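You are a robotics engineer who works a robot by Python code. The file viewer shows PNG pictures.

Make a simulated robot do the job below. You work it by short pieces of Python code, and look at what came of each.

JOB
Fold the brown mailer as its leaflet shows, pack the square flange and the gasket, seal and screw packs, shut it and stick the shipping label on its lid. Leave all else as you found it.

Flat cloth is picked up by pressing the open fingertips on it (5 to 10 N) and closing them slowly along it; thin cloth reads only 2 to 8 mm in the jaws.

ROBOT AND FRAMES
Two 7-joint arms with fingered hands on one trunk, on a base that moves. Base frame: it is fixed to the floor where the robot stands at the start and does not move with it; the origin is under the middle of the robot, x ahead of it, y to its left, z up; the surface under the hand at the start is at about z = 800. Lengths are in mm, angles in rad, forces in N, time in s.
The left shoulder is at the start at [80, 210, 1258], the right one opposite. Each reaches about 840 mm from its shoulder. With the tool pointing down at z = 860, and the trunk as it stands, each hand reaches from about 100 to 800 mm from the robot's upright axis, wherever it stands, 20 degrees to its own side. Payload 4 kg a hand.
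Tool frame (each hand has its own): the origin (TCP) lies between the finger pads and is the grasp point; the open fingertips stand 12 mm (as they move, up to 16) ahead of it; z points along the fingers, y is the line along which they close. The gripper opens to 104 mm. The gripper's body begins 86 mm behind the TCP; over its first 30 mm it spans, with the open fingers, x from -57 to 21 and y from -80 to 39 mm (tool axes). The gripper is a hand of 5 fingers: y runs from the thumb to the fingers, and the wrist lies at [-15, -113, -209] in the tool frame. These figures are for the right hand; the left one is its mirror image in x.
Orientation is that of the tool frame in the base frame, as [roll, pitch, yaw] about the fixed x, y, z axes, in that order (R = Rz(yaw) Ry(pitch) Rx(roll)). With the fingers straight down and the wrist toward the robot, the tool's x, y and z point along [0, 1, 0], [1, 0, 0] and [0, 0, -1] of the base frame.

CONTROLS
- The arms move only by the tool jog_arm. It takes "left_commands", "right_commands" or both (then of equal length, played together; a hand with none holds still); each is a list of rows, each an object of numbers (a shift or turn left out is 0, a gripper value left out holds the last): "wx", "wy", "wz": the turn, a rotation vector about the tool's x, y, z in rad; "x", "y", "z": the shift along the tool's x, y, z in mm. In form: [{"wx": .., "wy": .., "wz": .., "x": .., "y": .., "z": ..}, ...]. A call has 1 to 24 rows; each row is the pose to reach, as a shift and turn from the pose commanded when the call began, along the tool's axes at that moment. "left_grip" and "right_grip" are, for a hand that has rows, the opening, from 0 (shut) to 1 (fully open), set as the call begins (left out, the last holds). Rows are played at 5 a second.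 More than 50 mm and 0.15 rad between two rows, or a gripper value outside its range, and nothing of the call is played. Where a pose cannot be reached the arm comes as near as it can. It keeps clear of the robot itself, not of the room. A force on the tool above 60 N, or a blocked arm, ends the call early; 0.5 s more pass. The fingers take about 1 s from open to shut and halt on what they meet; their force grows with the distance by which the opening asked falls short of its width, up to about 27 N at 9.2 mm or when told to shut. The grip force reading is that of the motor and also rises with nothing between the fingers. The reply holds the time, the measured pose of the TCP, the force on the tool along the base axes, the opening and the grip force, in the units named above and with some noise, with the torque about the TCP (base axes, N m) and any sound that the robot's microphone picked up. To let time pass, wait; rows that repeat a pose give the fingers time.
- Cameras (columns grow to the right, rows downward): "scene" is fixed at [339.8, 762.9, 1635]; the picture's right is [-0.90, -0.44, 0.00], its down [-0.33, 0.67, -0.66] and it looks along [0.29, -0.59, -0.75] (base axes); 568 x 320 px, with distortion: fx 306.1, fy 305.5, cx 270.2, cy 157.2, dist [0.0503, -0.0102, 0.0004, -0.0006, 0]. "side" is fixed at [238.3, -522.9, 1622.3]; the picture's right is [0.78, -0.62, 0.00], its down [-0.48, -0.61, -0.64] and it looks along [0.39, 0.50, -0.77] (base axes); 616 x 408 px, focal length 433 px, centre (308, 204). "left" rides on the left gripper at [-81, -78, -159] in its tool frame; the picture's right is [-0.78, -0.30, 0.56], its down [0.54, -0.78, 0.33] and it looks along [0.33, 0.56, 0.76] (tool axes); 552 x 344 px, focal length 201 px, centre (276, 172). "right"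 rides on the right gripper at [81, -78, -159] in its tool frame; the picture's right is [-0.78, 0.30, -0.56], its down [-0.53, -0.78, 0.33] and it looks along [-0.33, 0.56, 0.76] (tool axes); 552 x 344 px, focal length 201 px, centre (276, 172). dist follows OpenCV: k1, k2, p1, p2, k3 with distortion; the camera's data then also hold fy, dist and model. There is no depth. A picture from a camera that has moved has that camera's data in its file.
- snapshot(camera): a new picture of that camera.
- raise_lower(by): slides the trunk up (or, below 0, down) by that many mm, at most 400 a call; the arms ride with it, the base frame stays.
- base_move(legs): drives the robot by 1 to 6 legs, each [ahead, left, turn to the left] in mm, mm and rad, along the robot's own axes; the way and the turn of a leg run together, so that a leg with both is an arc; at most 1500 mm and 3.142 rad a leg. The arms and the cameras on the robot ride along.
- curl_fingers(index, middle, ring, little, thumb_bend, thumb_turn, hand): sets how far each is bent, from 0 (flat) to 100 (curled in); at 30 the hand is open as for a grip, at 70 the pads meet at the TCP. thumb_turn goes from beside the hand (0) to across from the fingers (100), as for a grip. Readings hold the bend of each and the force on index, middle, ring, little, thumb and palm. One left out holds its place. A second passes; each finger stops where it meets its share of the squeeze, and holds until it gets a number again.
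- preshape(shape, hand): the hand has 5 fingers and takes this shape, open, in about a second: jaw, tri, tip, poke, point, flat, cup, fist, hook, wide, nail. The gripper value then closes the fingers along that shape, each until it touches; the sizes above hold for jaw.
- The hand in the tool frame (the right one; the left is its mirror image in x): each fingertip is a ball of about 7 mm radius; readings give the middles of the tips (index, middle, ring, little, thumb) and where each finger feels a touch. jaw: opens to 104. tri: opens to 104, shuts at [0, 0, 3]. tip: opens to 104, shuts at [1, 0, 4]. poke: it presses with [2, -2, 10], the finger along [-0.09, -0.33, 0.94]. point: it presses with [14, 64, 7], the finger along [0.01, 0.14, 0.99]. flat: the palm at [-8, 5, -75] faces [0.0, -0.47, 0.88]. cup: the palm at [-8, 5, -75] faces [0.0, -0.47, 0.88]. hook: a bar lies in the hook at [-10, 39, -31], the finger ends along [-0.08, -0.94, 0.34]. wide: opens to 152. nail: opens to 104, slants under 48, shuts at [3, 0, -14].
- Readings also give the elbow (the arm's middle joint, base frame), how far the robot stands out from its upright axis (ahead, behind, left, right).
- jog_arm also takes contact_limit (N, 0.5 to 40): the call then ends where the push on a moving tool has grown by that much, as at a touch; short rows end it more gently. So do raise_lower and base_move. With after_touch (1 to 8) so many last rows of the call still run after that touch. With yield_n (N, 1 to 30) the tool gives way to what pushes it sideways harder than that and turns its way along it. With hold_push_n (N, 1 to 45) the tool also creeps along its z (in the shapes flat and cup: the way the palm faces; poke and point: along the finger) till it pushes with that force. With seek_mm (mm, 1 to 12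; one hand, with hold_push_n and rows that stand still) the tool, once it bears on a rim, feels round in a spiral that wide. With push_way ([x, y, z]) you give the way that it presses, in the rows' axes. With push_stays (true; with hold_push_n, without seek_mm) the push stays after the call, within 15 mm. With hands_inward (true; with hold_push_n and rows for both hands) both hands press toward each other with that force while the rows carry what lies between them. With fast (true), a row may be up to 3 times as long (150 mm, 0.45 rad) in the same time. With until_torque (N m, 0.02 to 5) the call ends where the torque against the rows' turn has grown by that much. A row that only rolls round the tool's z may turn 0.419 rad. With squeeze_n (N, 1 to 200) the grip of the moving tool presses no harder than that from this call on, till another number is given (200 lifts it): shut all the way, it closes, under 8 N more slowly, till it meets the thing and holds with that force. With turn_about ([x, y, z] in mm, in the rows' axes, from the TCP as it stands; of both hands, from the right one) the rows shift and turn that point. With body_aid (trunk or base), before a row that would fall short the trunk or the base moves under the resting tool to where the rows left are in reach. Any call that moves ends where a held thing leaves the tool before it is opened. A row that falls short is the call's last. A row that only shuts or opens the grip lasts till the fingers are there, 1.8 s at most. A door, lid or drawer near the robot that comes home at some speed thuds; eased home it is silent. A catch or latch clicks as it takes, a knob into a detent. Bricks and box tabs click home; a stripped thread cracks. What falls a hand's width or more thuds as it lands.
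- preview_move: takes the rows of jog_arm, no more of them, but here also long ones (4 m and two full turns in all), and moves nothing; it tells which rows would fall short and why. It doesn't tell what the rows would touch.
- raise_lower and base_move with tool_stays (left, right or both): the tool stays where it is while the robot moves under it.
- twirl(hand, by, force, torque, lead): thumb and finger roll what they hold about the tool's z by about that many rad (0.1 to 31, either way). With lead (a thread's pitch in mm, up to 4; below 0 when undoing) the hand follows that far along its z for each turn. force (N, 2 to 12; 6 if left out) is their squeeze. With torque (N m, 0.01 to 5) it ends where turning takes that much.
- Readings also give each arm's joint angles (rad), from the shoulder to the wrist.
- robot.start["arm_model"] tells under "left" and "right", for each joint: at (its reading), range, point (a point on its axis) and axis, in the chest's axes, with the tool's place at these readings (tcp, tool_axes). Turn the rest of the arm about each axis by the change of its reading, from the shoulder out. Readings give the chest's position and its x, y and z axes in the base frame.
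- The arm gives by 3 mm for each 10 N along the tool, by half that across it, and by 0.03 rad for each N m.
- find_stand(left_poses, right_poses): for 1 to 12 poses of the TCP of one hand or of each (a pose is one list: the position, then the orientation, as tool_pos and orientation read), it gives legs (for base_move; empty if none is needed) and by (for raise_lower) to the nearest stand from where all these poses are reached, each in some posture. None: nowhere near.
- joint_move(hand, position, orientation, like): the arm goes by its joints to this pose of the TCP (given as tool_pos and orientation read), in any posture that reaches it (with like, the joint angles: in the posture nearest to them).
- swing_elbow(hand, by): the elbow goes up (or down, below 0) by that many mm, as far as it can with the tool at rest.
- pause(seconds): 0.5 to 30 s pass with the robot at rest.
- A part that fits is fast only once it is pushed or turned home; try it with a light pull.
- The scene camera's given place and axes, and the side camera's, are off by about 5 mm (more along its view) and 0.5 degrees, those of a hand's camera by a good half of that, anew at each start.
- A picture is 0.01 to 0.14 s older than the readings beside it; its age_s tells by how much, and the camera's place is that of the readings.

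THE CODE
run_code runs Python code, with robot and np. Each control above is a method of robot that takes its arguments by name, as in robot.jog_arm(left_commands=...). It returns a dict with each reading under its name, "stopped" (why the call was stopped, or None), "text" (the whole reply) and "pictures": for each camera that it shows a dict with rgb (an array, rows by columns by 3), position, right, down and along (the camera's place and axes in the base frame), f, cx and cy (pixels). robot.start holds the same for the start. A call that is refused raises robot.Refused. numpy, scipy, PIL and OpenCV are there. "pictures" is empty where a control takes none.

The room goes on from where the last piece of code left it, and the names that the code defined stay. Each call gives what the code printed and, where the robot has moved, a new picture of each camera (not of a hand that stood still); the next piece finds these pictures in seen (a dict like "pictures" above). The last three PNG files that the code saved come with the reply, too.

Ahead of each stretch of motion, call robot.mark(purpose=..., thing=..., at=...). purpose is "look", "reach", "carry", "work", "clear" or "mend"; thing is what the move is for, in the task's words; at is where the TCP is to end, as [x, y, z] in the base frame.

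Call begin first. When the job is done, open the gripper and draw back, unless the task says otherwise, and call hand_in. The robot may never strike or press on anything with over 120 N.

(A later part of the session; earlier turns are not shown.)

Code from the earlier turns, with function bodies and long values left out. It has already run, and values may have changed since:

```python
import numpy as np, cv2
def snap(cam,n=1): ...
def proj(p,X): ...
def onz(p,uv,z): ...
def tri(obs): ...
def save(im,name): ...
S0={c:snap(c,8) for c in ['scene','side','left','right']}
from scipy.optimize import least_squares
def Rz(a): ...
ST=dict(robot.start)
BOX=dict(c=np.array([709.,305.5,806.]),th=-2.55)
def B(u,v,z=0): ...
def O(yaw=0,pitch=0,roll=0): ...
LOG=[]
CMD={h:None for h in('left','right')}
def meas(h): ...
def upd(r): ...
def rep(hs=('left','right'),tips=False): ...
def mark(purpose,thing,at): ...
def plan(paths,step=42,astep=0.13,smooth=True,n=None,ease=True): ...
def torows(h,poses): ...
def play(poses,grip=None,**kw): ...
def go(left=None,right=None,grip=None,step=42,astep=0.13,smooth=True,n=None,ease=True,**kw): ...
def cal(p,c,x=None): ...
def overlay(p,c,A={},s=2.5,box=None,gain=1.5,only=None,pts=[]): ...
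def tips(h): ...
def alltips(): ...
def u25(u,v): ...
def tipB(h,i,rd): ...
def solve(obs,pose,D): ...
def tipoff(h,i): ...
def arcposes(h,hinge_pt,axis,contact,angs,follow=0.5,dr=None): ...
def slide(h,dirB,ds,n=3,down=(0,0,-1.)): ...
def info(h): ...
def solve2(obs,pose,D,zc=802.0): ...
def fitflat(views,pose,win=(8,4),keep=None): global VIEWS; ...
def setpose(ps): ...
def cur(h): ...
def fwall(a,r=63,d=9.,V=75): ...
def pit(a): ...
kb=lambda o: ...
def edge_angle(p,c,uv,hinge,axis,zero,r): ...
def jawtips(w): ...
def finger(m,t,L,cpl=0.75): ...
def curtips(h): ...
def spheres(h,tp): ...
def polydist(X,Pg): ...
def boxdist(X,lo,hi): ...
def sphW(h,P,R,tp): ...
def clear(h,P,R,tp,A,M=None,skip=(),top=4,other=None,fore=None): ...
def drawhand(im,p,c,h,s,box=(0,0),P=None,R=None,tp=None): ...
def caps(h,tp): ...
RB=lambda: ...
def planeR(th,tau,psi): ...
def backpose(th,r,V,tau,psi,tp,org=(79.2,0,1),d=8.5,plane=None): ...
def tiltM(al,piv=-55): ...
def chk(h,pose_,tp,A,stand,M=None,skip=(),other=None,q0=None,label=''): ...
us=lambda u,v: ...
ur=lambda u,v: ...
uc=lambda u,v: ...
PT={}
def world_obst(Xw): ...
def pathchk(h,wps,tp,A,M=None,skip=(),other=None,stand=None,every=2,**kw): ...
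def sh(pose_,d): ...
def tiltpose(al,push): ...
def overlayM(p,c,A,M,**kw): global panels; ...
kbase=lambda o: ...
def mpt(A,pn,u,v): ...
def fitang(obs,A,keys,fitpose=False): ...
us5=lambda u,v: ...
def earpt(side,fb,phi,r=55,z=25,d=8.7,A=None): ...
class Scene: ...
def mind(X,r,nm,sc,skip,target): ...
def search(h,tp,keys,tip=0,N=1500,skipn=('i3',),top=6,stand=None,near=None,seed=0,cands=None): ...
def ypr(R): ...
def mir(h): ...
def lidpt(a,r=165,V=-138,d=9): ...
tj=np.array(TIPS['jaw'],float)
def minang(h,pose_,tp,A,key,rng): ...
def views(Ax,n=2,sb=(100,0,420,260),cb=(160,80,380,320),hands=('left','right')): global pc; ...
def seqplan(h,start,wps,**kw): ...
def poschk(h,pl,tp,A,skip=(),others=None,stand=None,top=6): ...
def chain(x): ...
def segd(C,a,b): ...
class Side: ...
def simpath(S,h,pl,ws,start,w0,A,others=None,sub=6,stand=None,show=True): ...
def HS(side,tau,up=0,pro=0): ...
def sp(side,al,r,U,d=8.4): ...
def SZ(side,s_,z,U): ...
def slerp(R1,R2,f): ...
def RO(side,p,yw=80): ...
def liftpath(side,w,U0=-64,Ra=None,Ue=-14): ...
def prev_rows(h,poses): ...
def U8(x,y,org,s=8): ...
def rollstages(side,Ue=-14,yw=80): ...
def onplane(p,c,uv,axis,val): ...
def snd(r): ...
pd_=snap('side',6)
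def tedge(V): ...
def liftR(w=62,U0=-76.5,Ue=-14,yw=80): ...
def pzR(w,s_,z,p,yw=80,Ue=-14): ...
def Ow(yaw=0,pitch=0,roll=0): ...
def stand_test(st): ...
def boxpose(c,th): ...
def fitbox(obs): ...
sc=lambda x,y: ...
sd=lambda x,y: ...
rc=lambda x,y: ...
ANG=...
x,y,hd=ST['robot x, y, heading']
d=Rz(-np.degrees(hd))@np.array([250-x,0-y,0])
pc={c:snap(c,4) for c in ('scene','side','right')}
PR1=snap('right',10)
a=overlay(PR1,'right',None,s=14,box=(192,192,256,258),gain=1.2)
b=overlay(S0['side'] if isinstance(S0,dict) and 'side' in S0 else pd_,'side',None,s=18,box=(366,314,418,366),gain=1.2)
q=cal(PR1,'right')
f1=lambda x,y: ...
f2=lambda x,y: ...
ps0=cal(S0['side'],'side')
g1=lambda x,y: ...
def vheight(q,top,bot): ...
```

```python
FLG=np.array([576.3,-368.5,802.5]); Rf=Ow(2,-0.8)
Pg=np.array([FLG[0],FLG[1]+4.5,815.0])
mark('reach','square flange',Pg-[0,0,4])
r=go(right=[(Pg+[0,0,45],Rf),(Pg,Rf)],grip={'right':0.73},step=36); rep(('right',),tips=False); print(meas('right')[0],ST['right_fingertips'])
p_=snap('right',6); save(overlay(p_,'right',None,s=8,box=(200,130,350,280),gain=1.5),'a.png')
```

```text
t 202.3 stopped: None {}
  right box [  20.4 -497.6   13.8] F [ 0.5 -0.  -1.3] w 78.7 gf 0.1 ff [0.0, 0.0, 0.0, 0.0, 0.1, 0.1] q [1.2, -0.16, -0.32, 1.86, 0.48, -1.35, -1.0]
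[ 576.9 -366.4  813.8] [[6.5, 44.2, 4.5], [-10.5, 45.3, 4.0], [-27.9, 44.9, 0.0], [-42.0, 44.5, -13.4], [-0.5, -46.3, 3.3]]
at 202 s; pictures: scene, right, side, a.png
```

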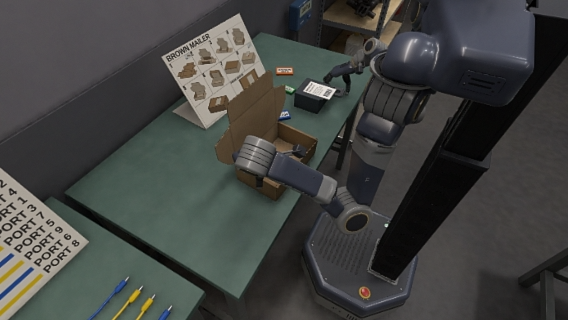

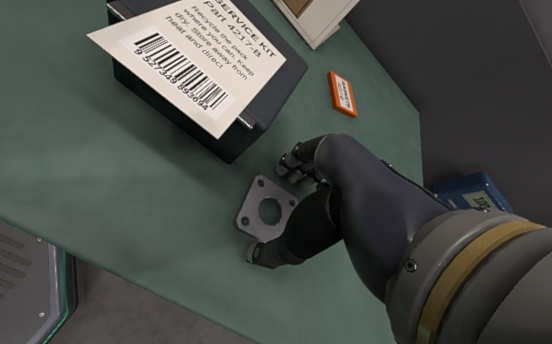

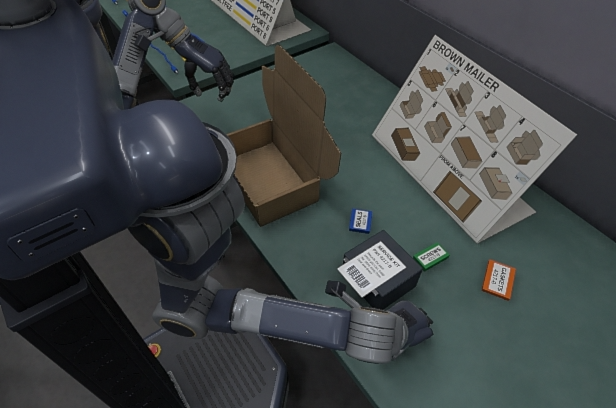

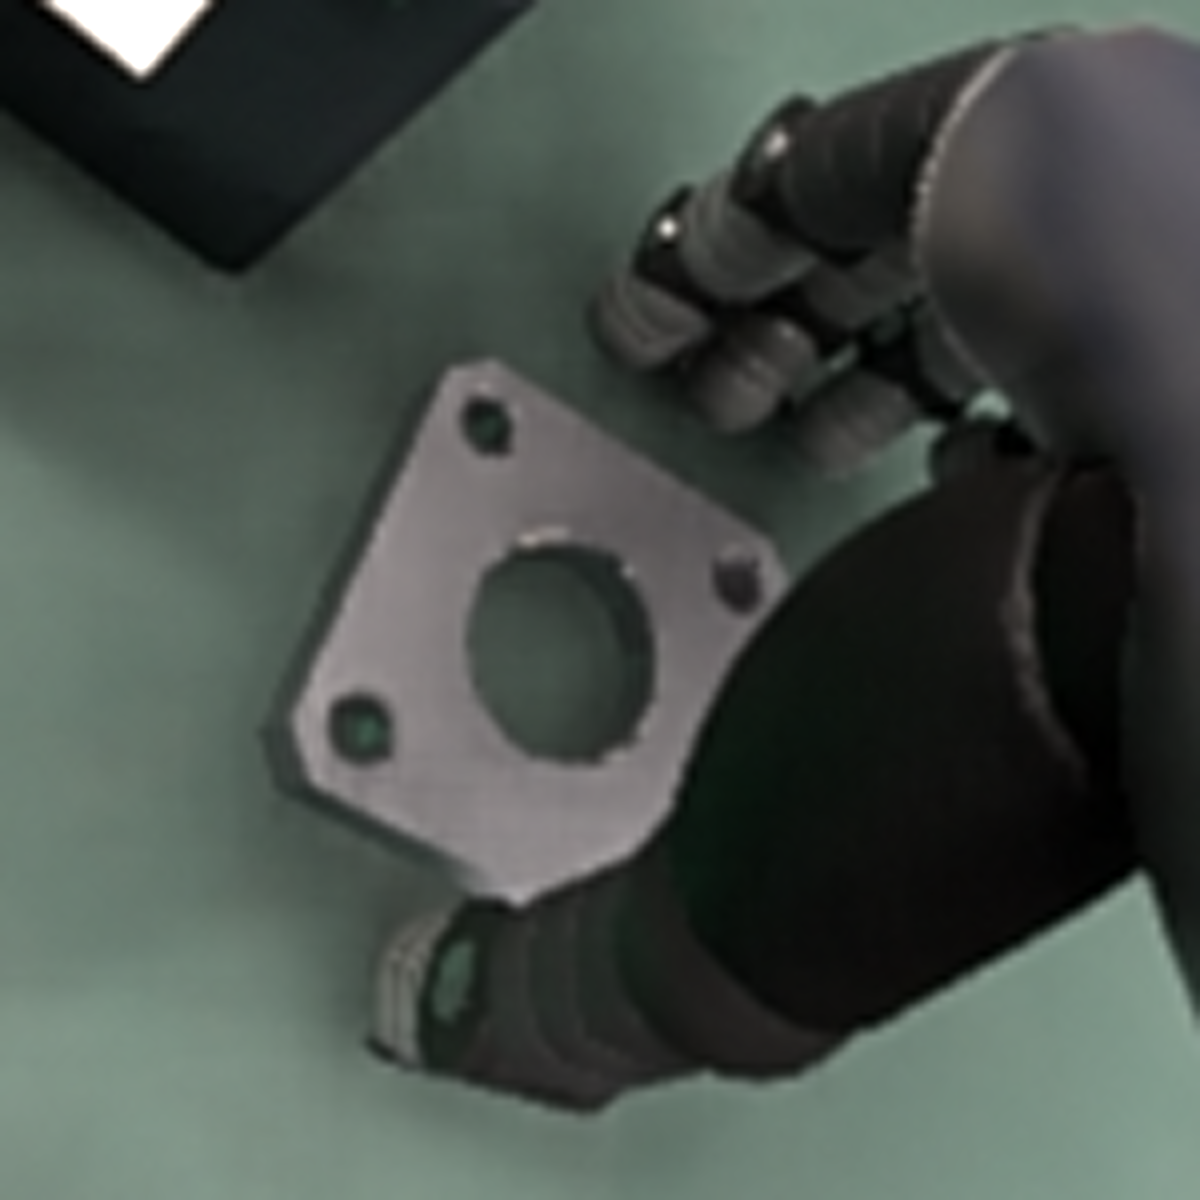

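```python
f3=lambda x,y:U8(x,y,(200,130),8)
print(vheight(cal(p_,'right'),f3(292,715),f3(260,738)),vheight(cal(p_,'right'),f3(313,782),f3(280,795)))
r=upd(robot.jog_arm(right_commands=[{}]*2,hold_push_n=3)); CMD['right']=None; print(meas('right')[0],ST['right_force'],ST['right_finger forces'])
r=upd(robot.jog_arm(right_commands=[{}]*3,right_grip=0,squeeze_n=12,hold_push_n=3)); rep(('right',)); print(meas('right')[0],ST['right_fingertips'],LOG[-1].get('right_touch'))
if ST['right_grip_width']>50:
    mark('carry','square flange',B(22,40,14))
    r=upd(robot.jog_arm(right_commands=[dict(z=-6),dict(z=-14),dict(z=-22)])); rep(('right',)); print(meas('right')[0],ST['right_fingertips'],LOG[-1].get('right_touch'))
p_=snap('right',2); save(overlay(p_,'right',None,s=8,box=(200,130,350,280),gain=1.5),'a.png')
```

```text
(array([ 547.9, -341.4,  800. ]), np.float64(10.2), np.float64(1.41)) (array([ 543.4, -346.6,  800. ]), np.float64(9.5), np.float64(0.5))
[ 576.3 -366.4  812.7] [-0.1, 0.6, 2.3] [0.0, 2.0, 0.1, 0.0, 0.0, 0.1]
t 205.3 stopped: None {}
  right box [  18.5 -497.4   12.2] F [ 0.5 -0.1  3.7] w 50.9 gf 12.0 ff [8.6, 5.0, 1.2, 0.1, 11.0, 0.1] q [1.2, -0.17, -0.32, 1.86, 0.48, -1.34, -1.0]
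[ 575.  -365.9  812.2] [[5.7, 31.1, 3.5], [-10.9, 30.8, 4.1], [-26.5, 30.9, 0.0], [-41.5, 27.1, -11.9], [0.9, -36.6, 3.2]] [[6.4, 26.6, 6.2], [-10.0, 27.4, 6.4], [-25.2, 26.7, 2.0], None, [0.0, -31.8, 2.8]]
t 206.3 stopped: None {}
  right box [  19.4 -497.6   33.1] F [ 0.1  0.6 -2.2] w 50.2 gf 11.8 ff [7.7, 3.7, 0.9, 0.0, 12.3, 0.0] q [1.19, -0.14, -0.32, 1.91, 0.48, -1.41, -0.96]
[ 575.9 -366.3  833.1] [[5.8, 30.1, 4.1], [-12.8, 30.8, 4.4], [-28.2, 30.0, -0.3], [-41.9, 25.6, -12.0], [0.6, -37.9, 3.3]] [[5.8, 25.9, 4.2], [-11.2, 24.8, 4.2], [-25.0, 25.3, 3.1], None, [0.6, -31.7, 3.3]]
at 206 s; pictures: scene, right, side, a.png
```

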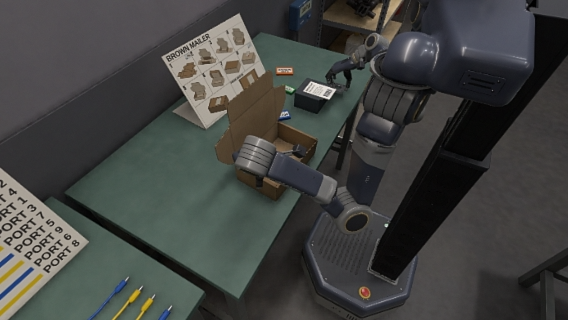

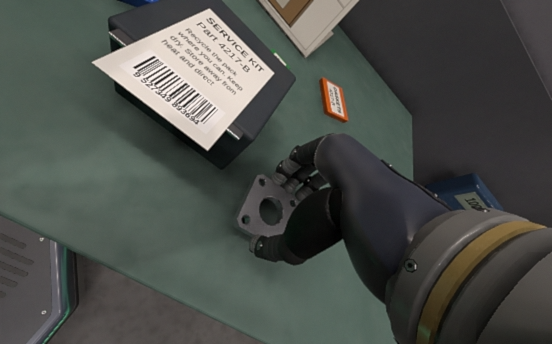

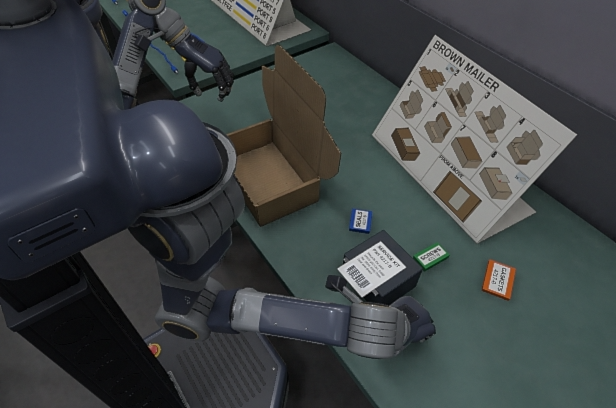

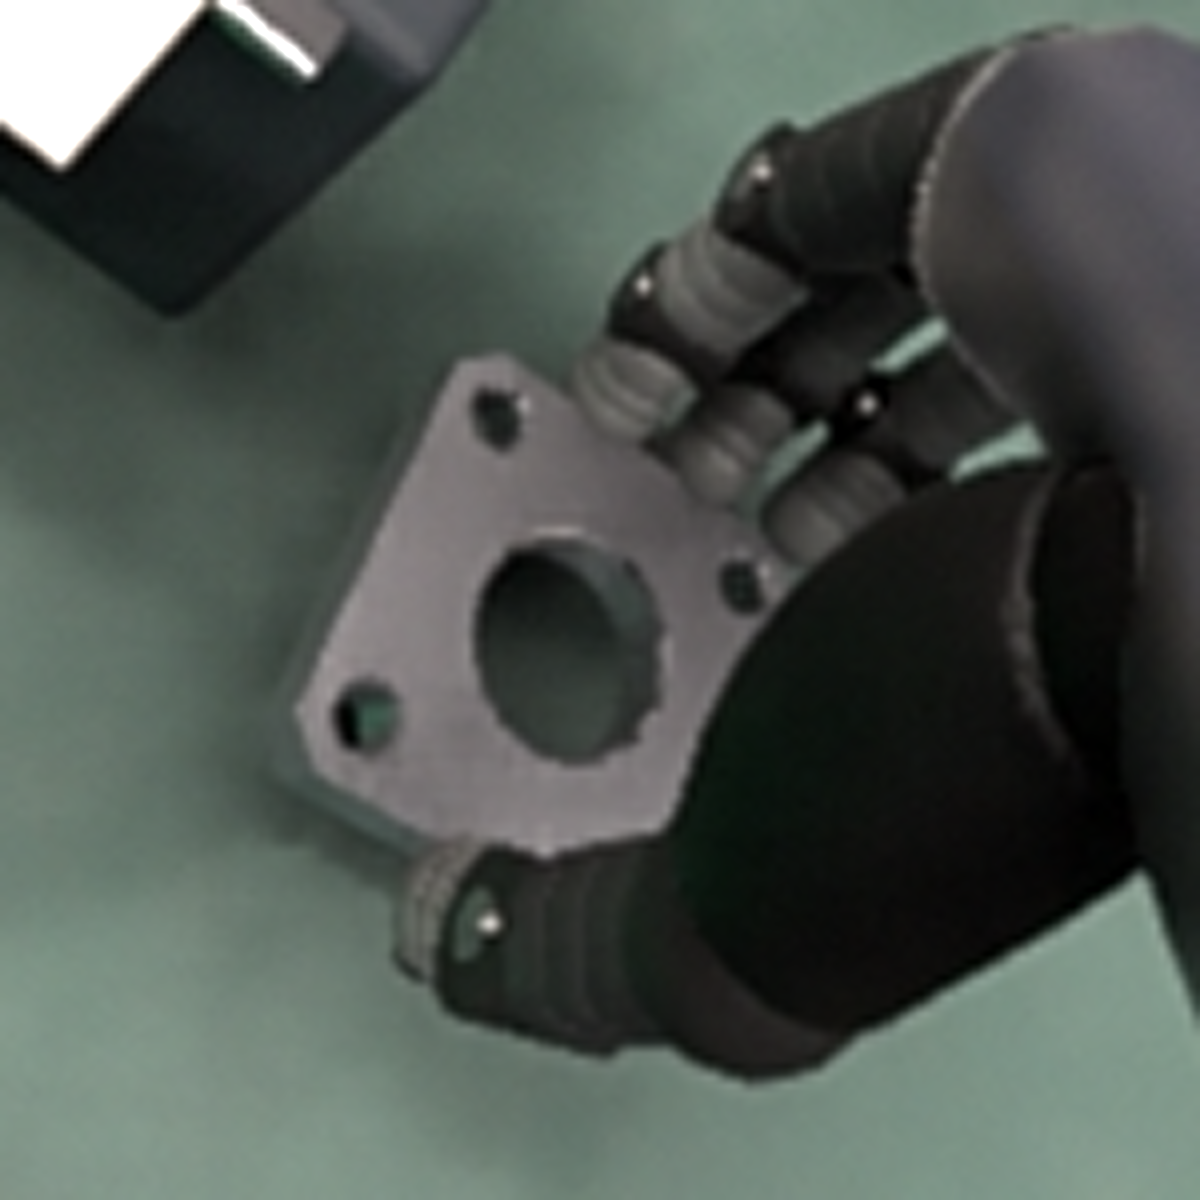

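```python
oth=sphW('left',*meas('left'),curtips('left')); tr=curtips('right')
Pl=B(20,43,15.2); Rp=O(90,-0.8)
w=[(np.array([572,-360,905.]),Ow(4,-0.8)),(np.array([572,-230,935.]),Ow(28,-0.8)),(B(-12,-120,128),O(66,-0.8)),(B(8,10,112),O(87,-0.8)),(B(19,41,70),Rp),(Pl+[0,0,5],Rp)]
pl=plan({'right':w},step=42,astep=.13)['right']; poschk('right',pl,tr,ANG,others=oth)
txt=robot.preview_move(right_commands=torows('right',pl[:24]))['text']; print(txt[:60])
if txt.startswith('every'):
    r=play({'right':pl}); rep(('right',))
    if r['stopped'] is None:
        r=upd(robot.jog_arm(right_commands=[dict(z=3),dict(z=5.5),dict(z=7.5)],contact_limit=2.5)); rep(('right',))
views(ANG,sb=(150,20,400,270),cb=(180,60,380,280))
```

```text
right 19 rows, margin 0.25 err 0 [(3, 'lid', 'palm', 18), (6, 'base', 'm3', 18), (7, 'b', 'l1', 18), (7, 'tuck', 'fore', 18), (8, 'table', 'm3', 18), (21, 'iL', 'm1', 17)]
every row is in reach
right fingertips at the last pose, as 
t 210.4 stopped: None {}
  right box [19.4 44.5 18.5] F [ 0.1 -0.4 -2.7] w 50.2 gf 12.5 ff [7.6, 3.9, 0.6, 0.1, 11.6, 0.0] q [-0.19, 0.69, -1.0, 1.13, 0.86, -0.99, -0.51]
t 211.4 stopped: stopped in row 3 (right hand): the force on the tool changed by as much as was asked; the commanded pose now lies on the row's line, as far along as the tool got {}
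  right box [18.8 43.  17.8] F [ 0.2 -0.4 -1.2] w 49.5 gf 11.8 ff [7.0, 4.3, 1.0, 0.1, 11.5, 0.0] q [-0.19, 0.69, -0.99, 1.12, 0.85, -0.98, -0.51]
at 211 s; pictures: scene, right, side, a.png, c.png
```

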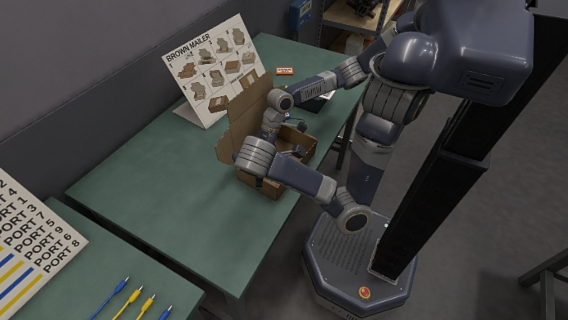

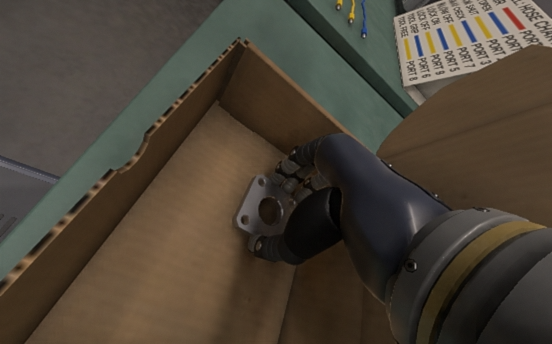

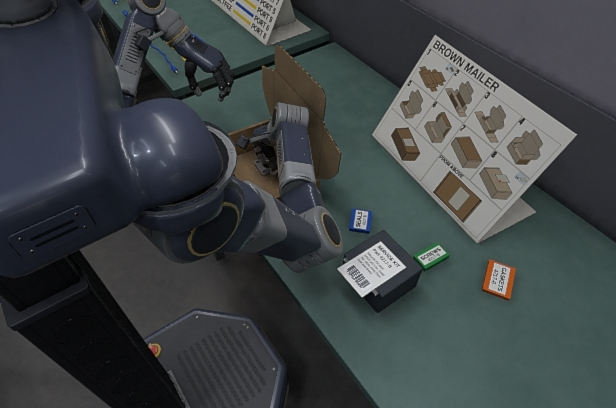

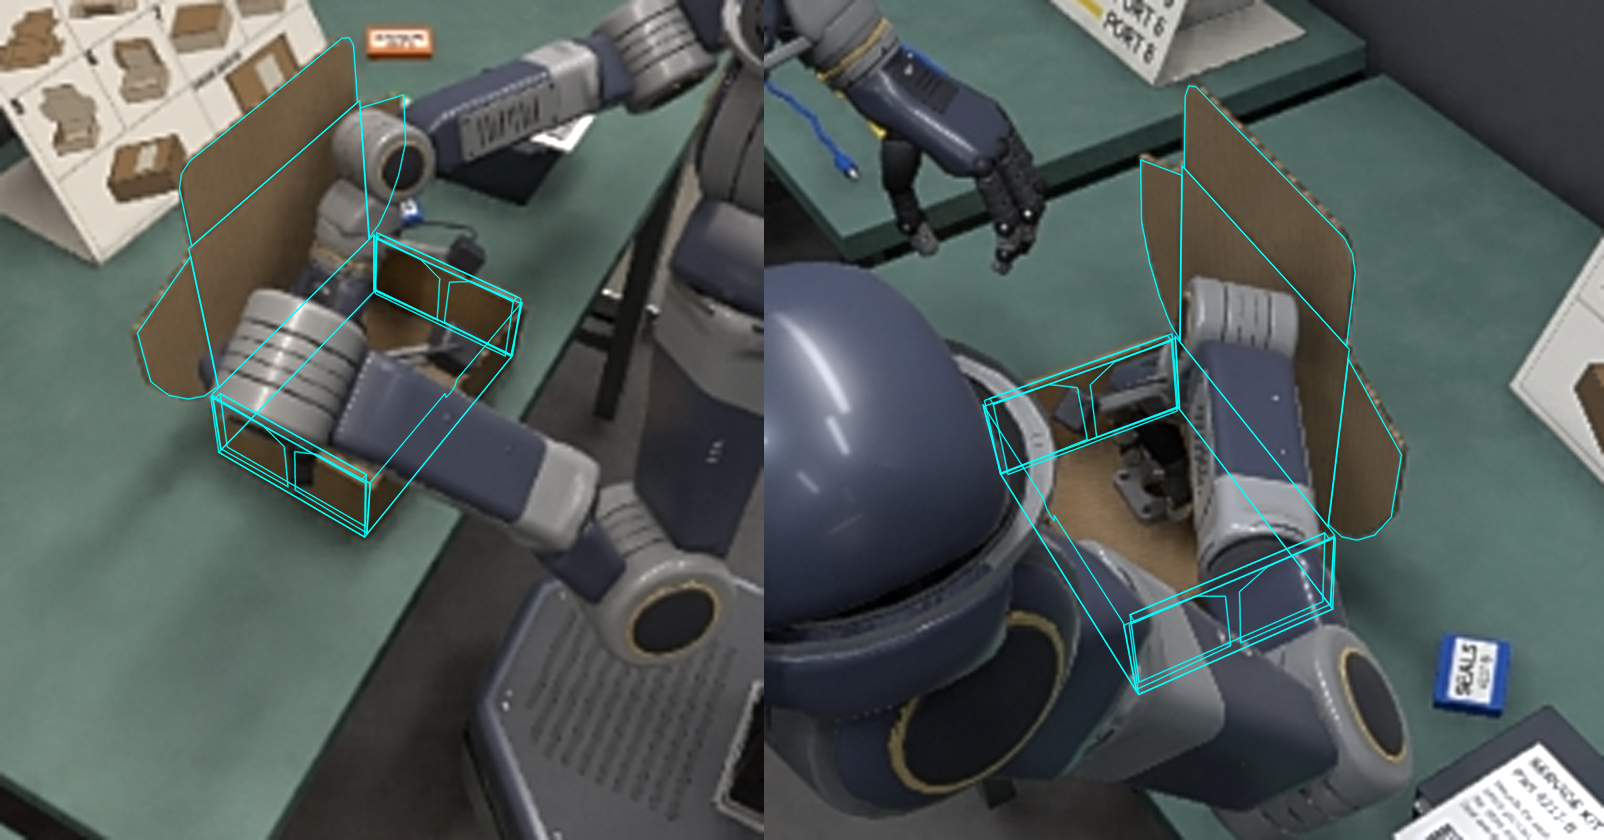

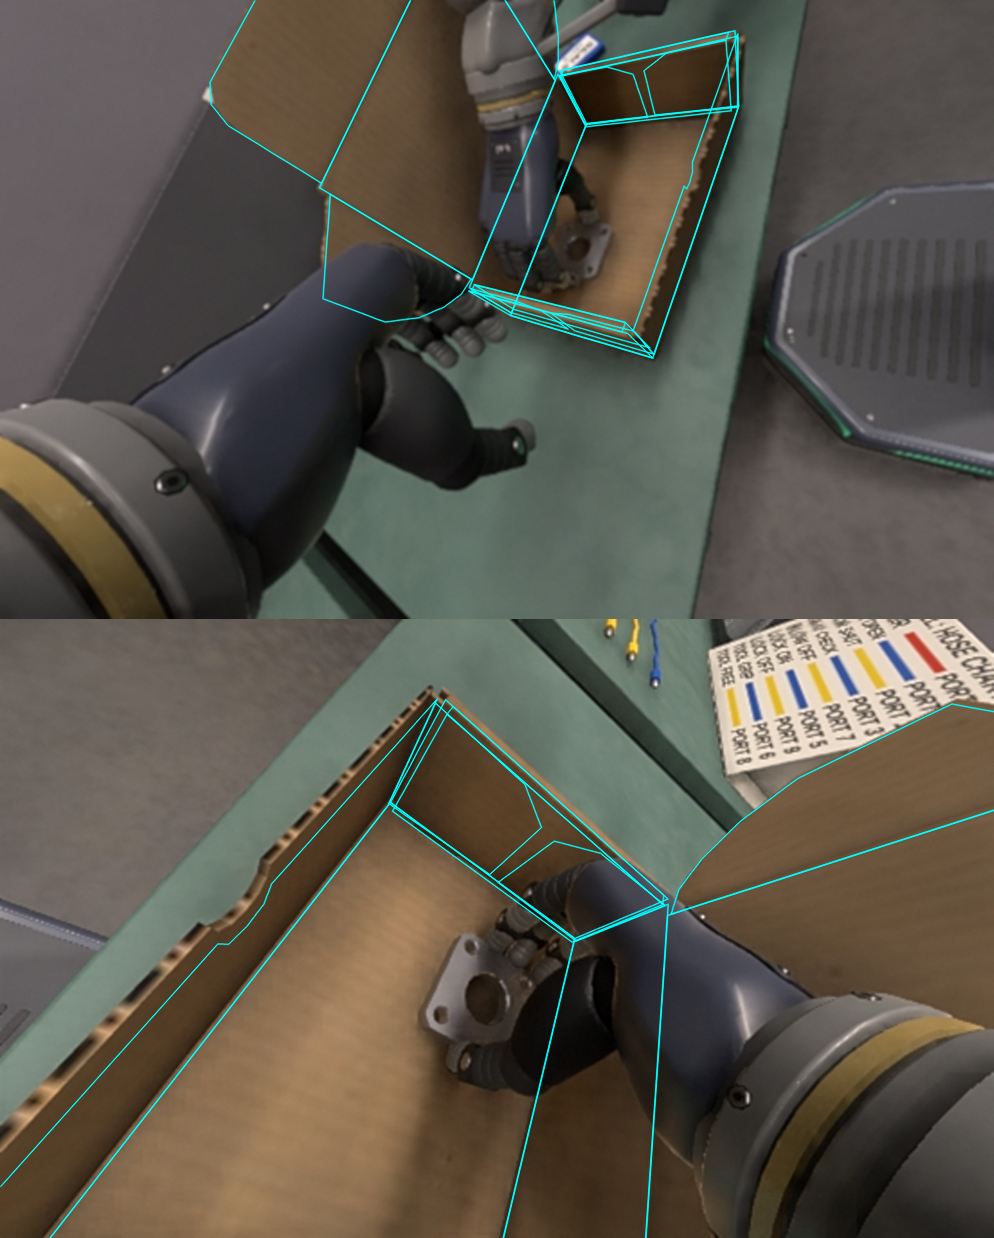

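```python
ss,sd_=cal(S0['scene'],'scene'),cal(S0['side'],'side')
LF=np.array([tri([(ss,np.array(a,float)),(sd_,np.array(b,float))])[0] for a,b in (((161.5,56.5),(435.5,35)),((239.5,13),(577,134.5)),((269,79.5),(477,242)),((205.5,128.5),(372,134.5)))]); print(LF.round())
_wo=world_obst
def world_obst(Xw):
    d=_wo(Xw); d['leaflet']=polydist(Xw,LF)-3; 
    if not SEALS_THERE: d.pop('seals')
    return d
SEALS_THERE=True
GA=np.array([852.5,-416.5,800]); ga_y=25.5; Rg=Ow(ga_y,-0.8); Pg=GA+Rg@[9,0,0]+[0,0,22]
P,R=cur('right')
up=[(P,R),(P+[0,0,22],R),(P+[0,0,58],R)]
w=[(B(12,20,108),O(88,-0.8)),(B(-5,-130,122),O(72,-0.8)),(np.array([745,-250,925.]),Ow(42)),(Pg+[-10,6,50],Ow(27)),(Pg,Rg)]
pl=seqplan('right',up[-1],w,step=46,astep=.13); poschk('right',pl,tj,ANG,others=oth)
print(robot.preview_move(right_commands=torows('right',(up+pl)[:24]))['text'][:60],len(pl))
```

```text
[[1110.   58. 1064.]
 [1038. -356. 1065.]
 [ 892. -329.  801.]
 [ 962.   85.  805.]]
right 17 rows, margin 0.56 err 0 [(-2, 'dR', 'r2', 6), (10, 'table', 'm3', 16), (12, 'lid', 'palm', 0), (19, 'tuck', 'fore', 0), (22, 'iL', 'm3', 0), (22, 'pL', 'm3', 0)]
every row is in reach
right fingertips at the last pose, as  17
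at 211 s; pictures: scene, side
```

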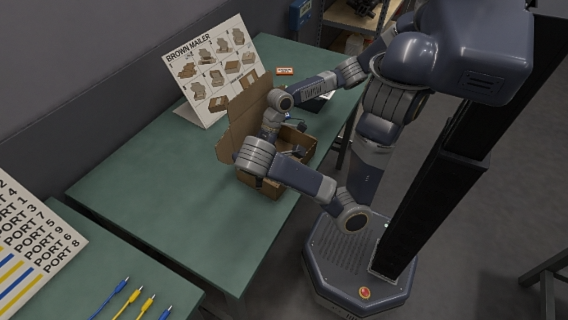

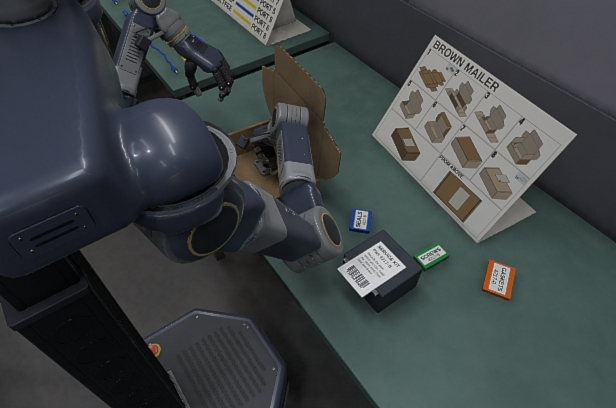

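```python
w=[(B(8,15,110),O(88,-0.8)),(B(-14,-130,124),O(74,-0.8)),(B(20,-260,128),O(58,-0.8)),(np.array([760,-300,922.]),Ow(36)),(Pg+[-10,8,48],Ow(27)),(Pg,Rg)]
pl=seqplan('right',up[-1],w,step=46,astep=.13); poschk('right',pl,tj,ANG,others=oth)
mark('clear','square flange',up[-1][0])
r=play({'right':[(P,R)]+up},grip={'right':0.68},squeeze_n=200); snd(r)
mark('reach','gasket pack',Pg-[0,0,10])
r=play({'right':pl},grip={'right':1.0}); rep(('right',)); print(meas('right')[0],Pg)
p_=snap('right',6); save(overlay(p_,'right',None,s=7,box=(180,120,350,290),gain=1.3),'a.png')
```

```text
right 18 rows, margin 0.47 err 0 [(8, 'dR', 'l3', 6), (10, 'table', 'm3', 17), (14, 'lid', 'palm', 0), (20, 'tuck', 'fore', 0), (22, 'iL', 'm3', 0), (22, 'pL', 'm3', 0)]
sound: []
t 217.6 stopped: None {}
  right box [ 298.6 -496.1   21.7] F [-0.   0.1  0.1] w 95.9 gf 0.2 ff [0.1, 0.1, 0.0, 0.1, 0.0, 0.0] q [0.66, 0.87, -0.53, 0.64, 0.94, -1.06, -1.02]
[ 852.1 -407.3  821.7] [ 848.6 -408.4  822. ]
at 218 s; pictures: scene, right, side, a.png
```

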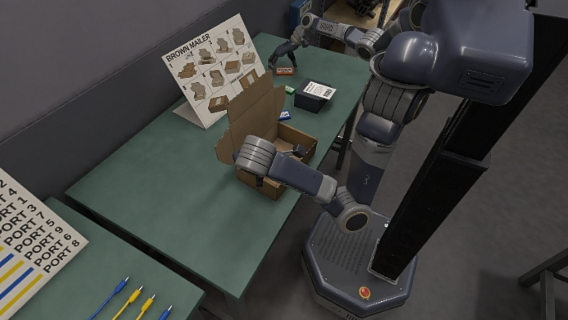

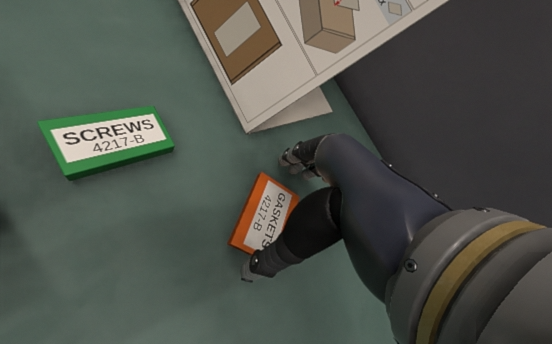

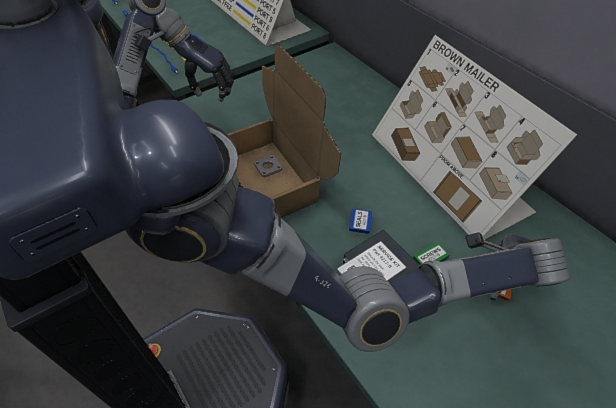

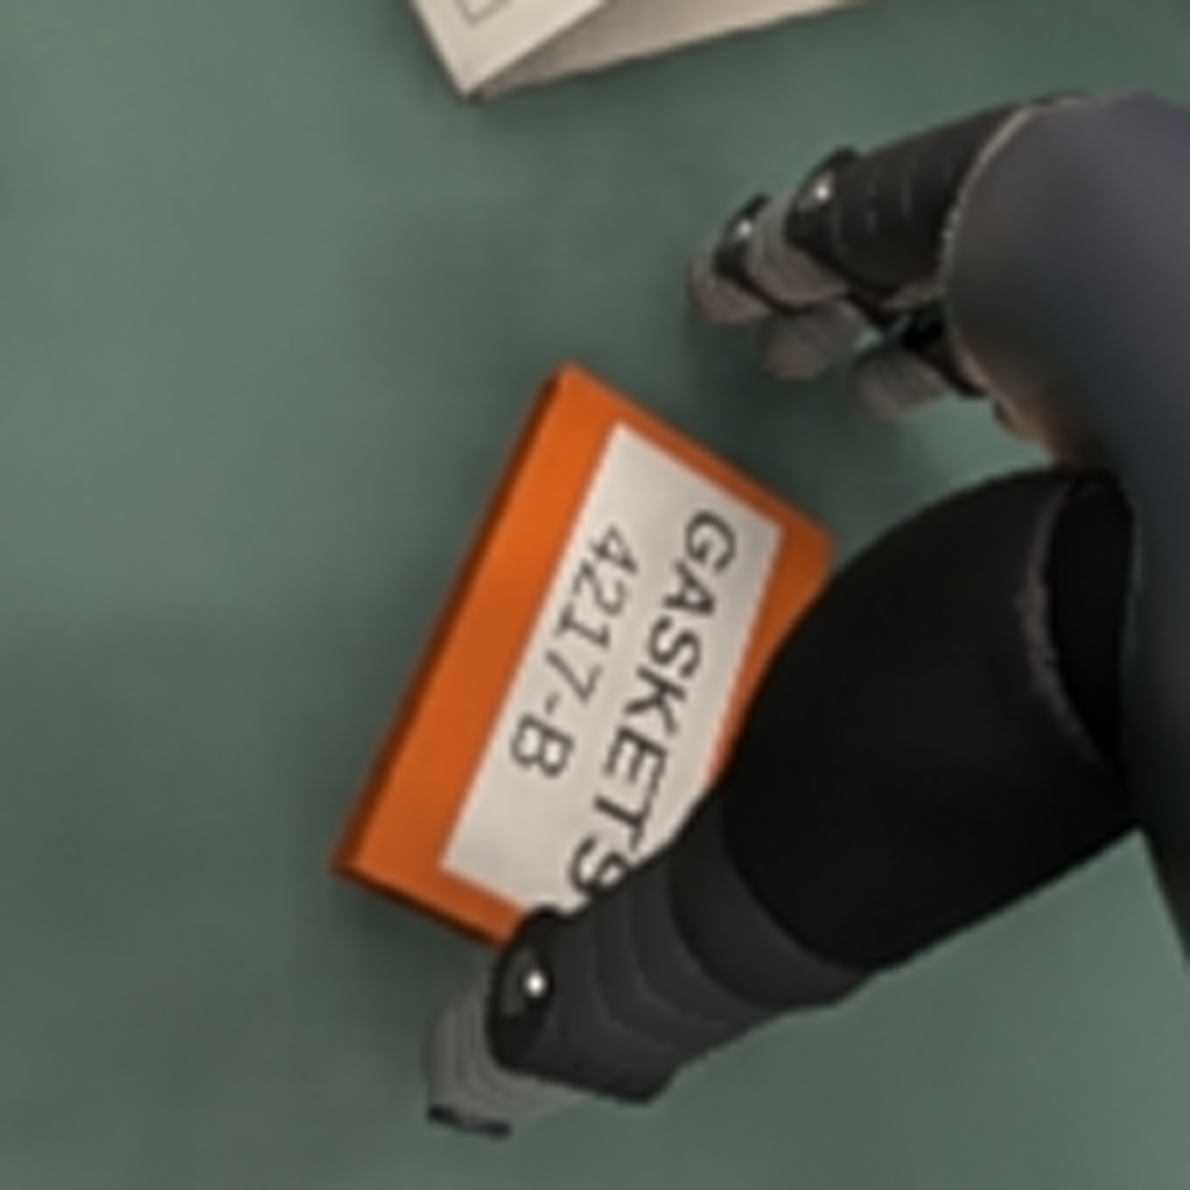

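```python
q=cal(p_,'right'); f3=lambda x,y:U8(x,y,(180,120),7); P,R=meas('right'); PR2=p_
print(vheight(q,f3(350,862),f3(330,868)),vheight(q,f3(570,362),f3(545,380)))
cs=[onz(q,f3(*p),807) for p in((570,362),(836,540),(350,862))]; print([c.round(1).tolist() for c in cs]); print([(R.T@(c-P)).round(1).tolist() for c in cs]); print(ST['right_fingertips'])
save(overlay(p_,'right',None,s=8,box=(25,90,190,195),gain=1.3),'a.png')
```

```text
(array([ 803.1, -407.5,  800. ]), np.float64(7.1), np.float64(0.48)) (array([ 874.6, -372.3,  800. ]), np.float64(8.4), np.float64(0.18))
[[875.6, -372.2, 807.0], [899.8, -422.9, 807.0], [803.4, -407.1, 807.0]]
[[21.5, 36.5, 14.3], [-34.7, 36.4, 14.1], [21.1, -43.7, 15.4]]
[[6.1, 57.6, 2.6], [-11.1, 58.9, 3.5], [-28.4, 58.9, 0.7], [-42.2, 56.9, -18.9], [0.6, -60.5, 1.3]]
at 218 s; pictures: a.png
```

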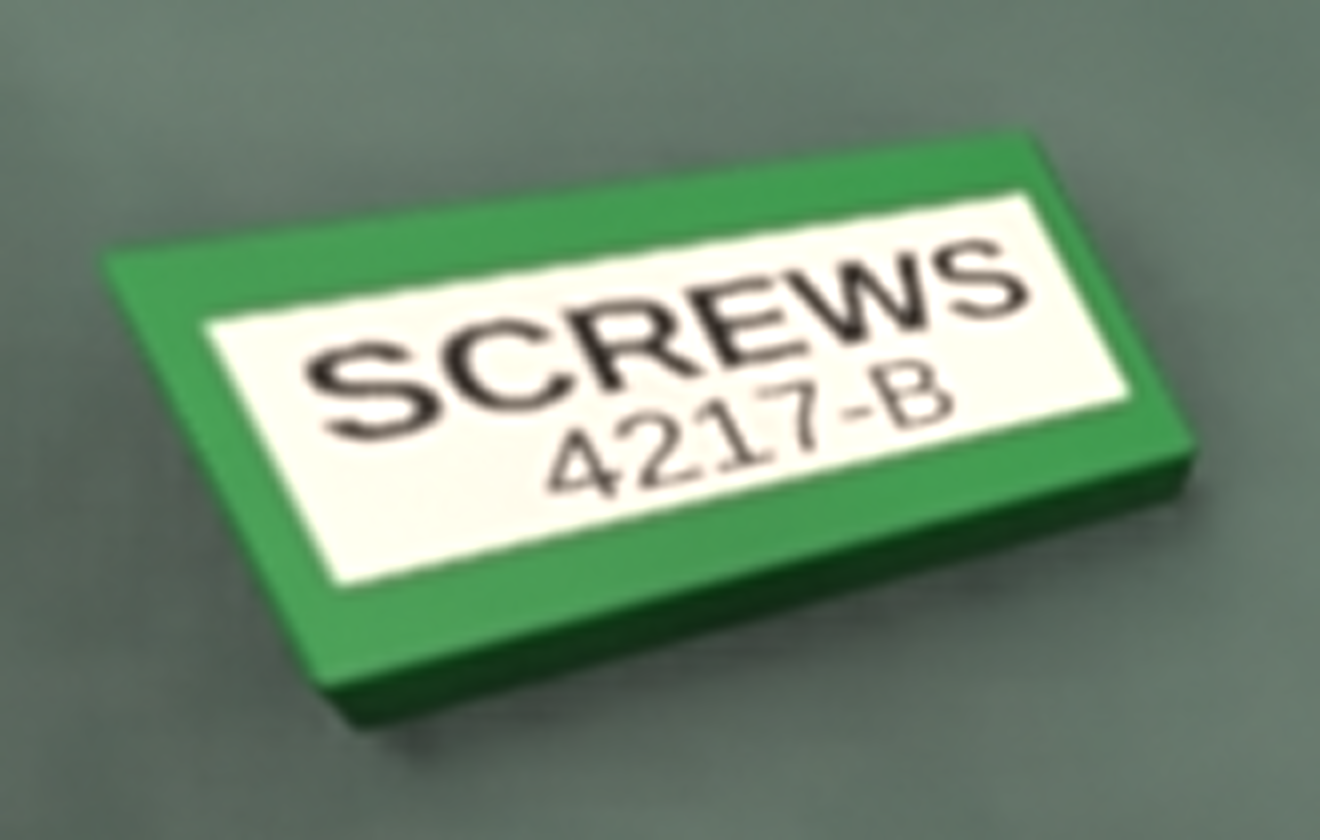

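```python
f4=lambda x,y:U8(x,y,(25,90),8)
print(vheight(q,f4(320,688),f4(360,732)),vheight(q,f4(1197,447),f4(1180,500)))
SCc=np.array([onz(q,f4(*p),811) for p in((100,252),(1030,128),(1197,447),(320,688))]); print(SCc.round(1))
r=upd(robot.jog_arm(right_commands=[dict(x=1.5,y=-2.2,z=6),dict(x=2,y=-2.7,z=8.5)],hold_push_n=None) if False else robot.jog_arm(right_commands=[dict(x=1.5,y=-2.2,z=6),dict(x=2,y=-2.7,z=8.5)])); CMD['right']=None; print(meas('right')[0],ST['right_force'])
r=upd(robot.jog_arm(right_commands=[{}]*3,right_grip=0,squeeze_n=10,hold_push_n=2.5)); rep(('right',)); print(meas('right')[0],ST['right_fingertips'],LOG[-1].get('right_touch'))
if ST['right_grip_width']>66:
    mark('carry','gasket pack',B(20,-44,15))
    r=upd(robot.jog_arm(right_commands=[dict(z=-6),dict(z=-16),dict(z=-28)])); rep(('right',)); print(meas('right')[0],ST['right_fingertips'],LOG[-1].get('right_touch'))
p_=snap('right',2); save(overlay(p_,'right',None,s=7,box=(180,120,350,290),gain=1.3),'a.png')
pd_=snap('side',6); save(overlay(pd_,'side',ANG,s=10,box=(215,110,335,230),gain=1.5,only=['base','f','iL','iR']),'b.png')
```

```text
(array([ 743.6, -301.7,  800. ]), np.float64(12.5), np.float64(0.23)) (array([ 811.9, -311.6,  800. ]), np.float64(13.9), np.float64(0.3))
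[[ 749.3 -261.5  811. ]
 [ 818.6 -271.3  811. ]
 [ 812.8 -310.5  811. ]
 [ 743.5 -301.2  811. ]]
[ 848.1 -406.2  812.1] [-0.1, 0.8, 0.4]
t 222.7 stopped: None {}
  right box [ 294.4 -495.8   12.3] F [ 0.4 -0.1  1.8] w 74.3 gf 10.1 ff [5.0, 3.9, 1.9, 0.1, 9.9, 0.1] q [0.66, 0.86, -0.53, 0.63, 0.94, -1.04, -1.04]
[ 848.  -406.3  812.3] [[5.7, 45.1, 4.3], [-10.8, 46.0, 4.3], [-27.9, 45.7, -0.5], [-42.5, 38.9, -11.0], [1.0, -45.3, 2.7]] [[5.8, 40.7, 4.0], [-9.9, 43.5, 6.8], [-28.4, 38.9, 2.7], None, [-0.1, -39.0, 2.6]]
t 223.7 stopped: None {}
  right box [ 292.8 -496.    39.9] F [ 1.1  0.3 -0.1] w 74.7 gf 9.8 ff [5.0, 3.1, 1.7, 0.0, 9.8, 0.1] q [0.69, 0.86, -0.54, 0.73, 0.91, -1.12, -0.97]
[ 846.3 -406.3  839.9] [[5.7, 45.1, 4.3], [-10.8, 46.0, 4.3], [-27.9, 45.7, -0.5], [-42.5, 38.9, -11.0], [-0.1, -45.3, 3.1]] [[5.9, 41.0, 4.0], [-11.1, 40.6, 4.3], [-28.6, 40.3, 2.8], None, [-0.1, -38.7, 2.9]]
at 224 s; pictures: scene, right, side, a.png, b.png
```

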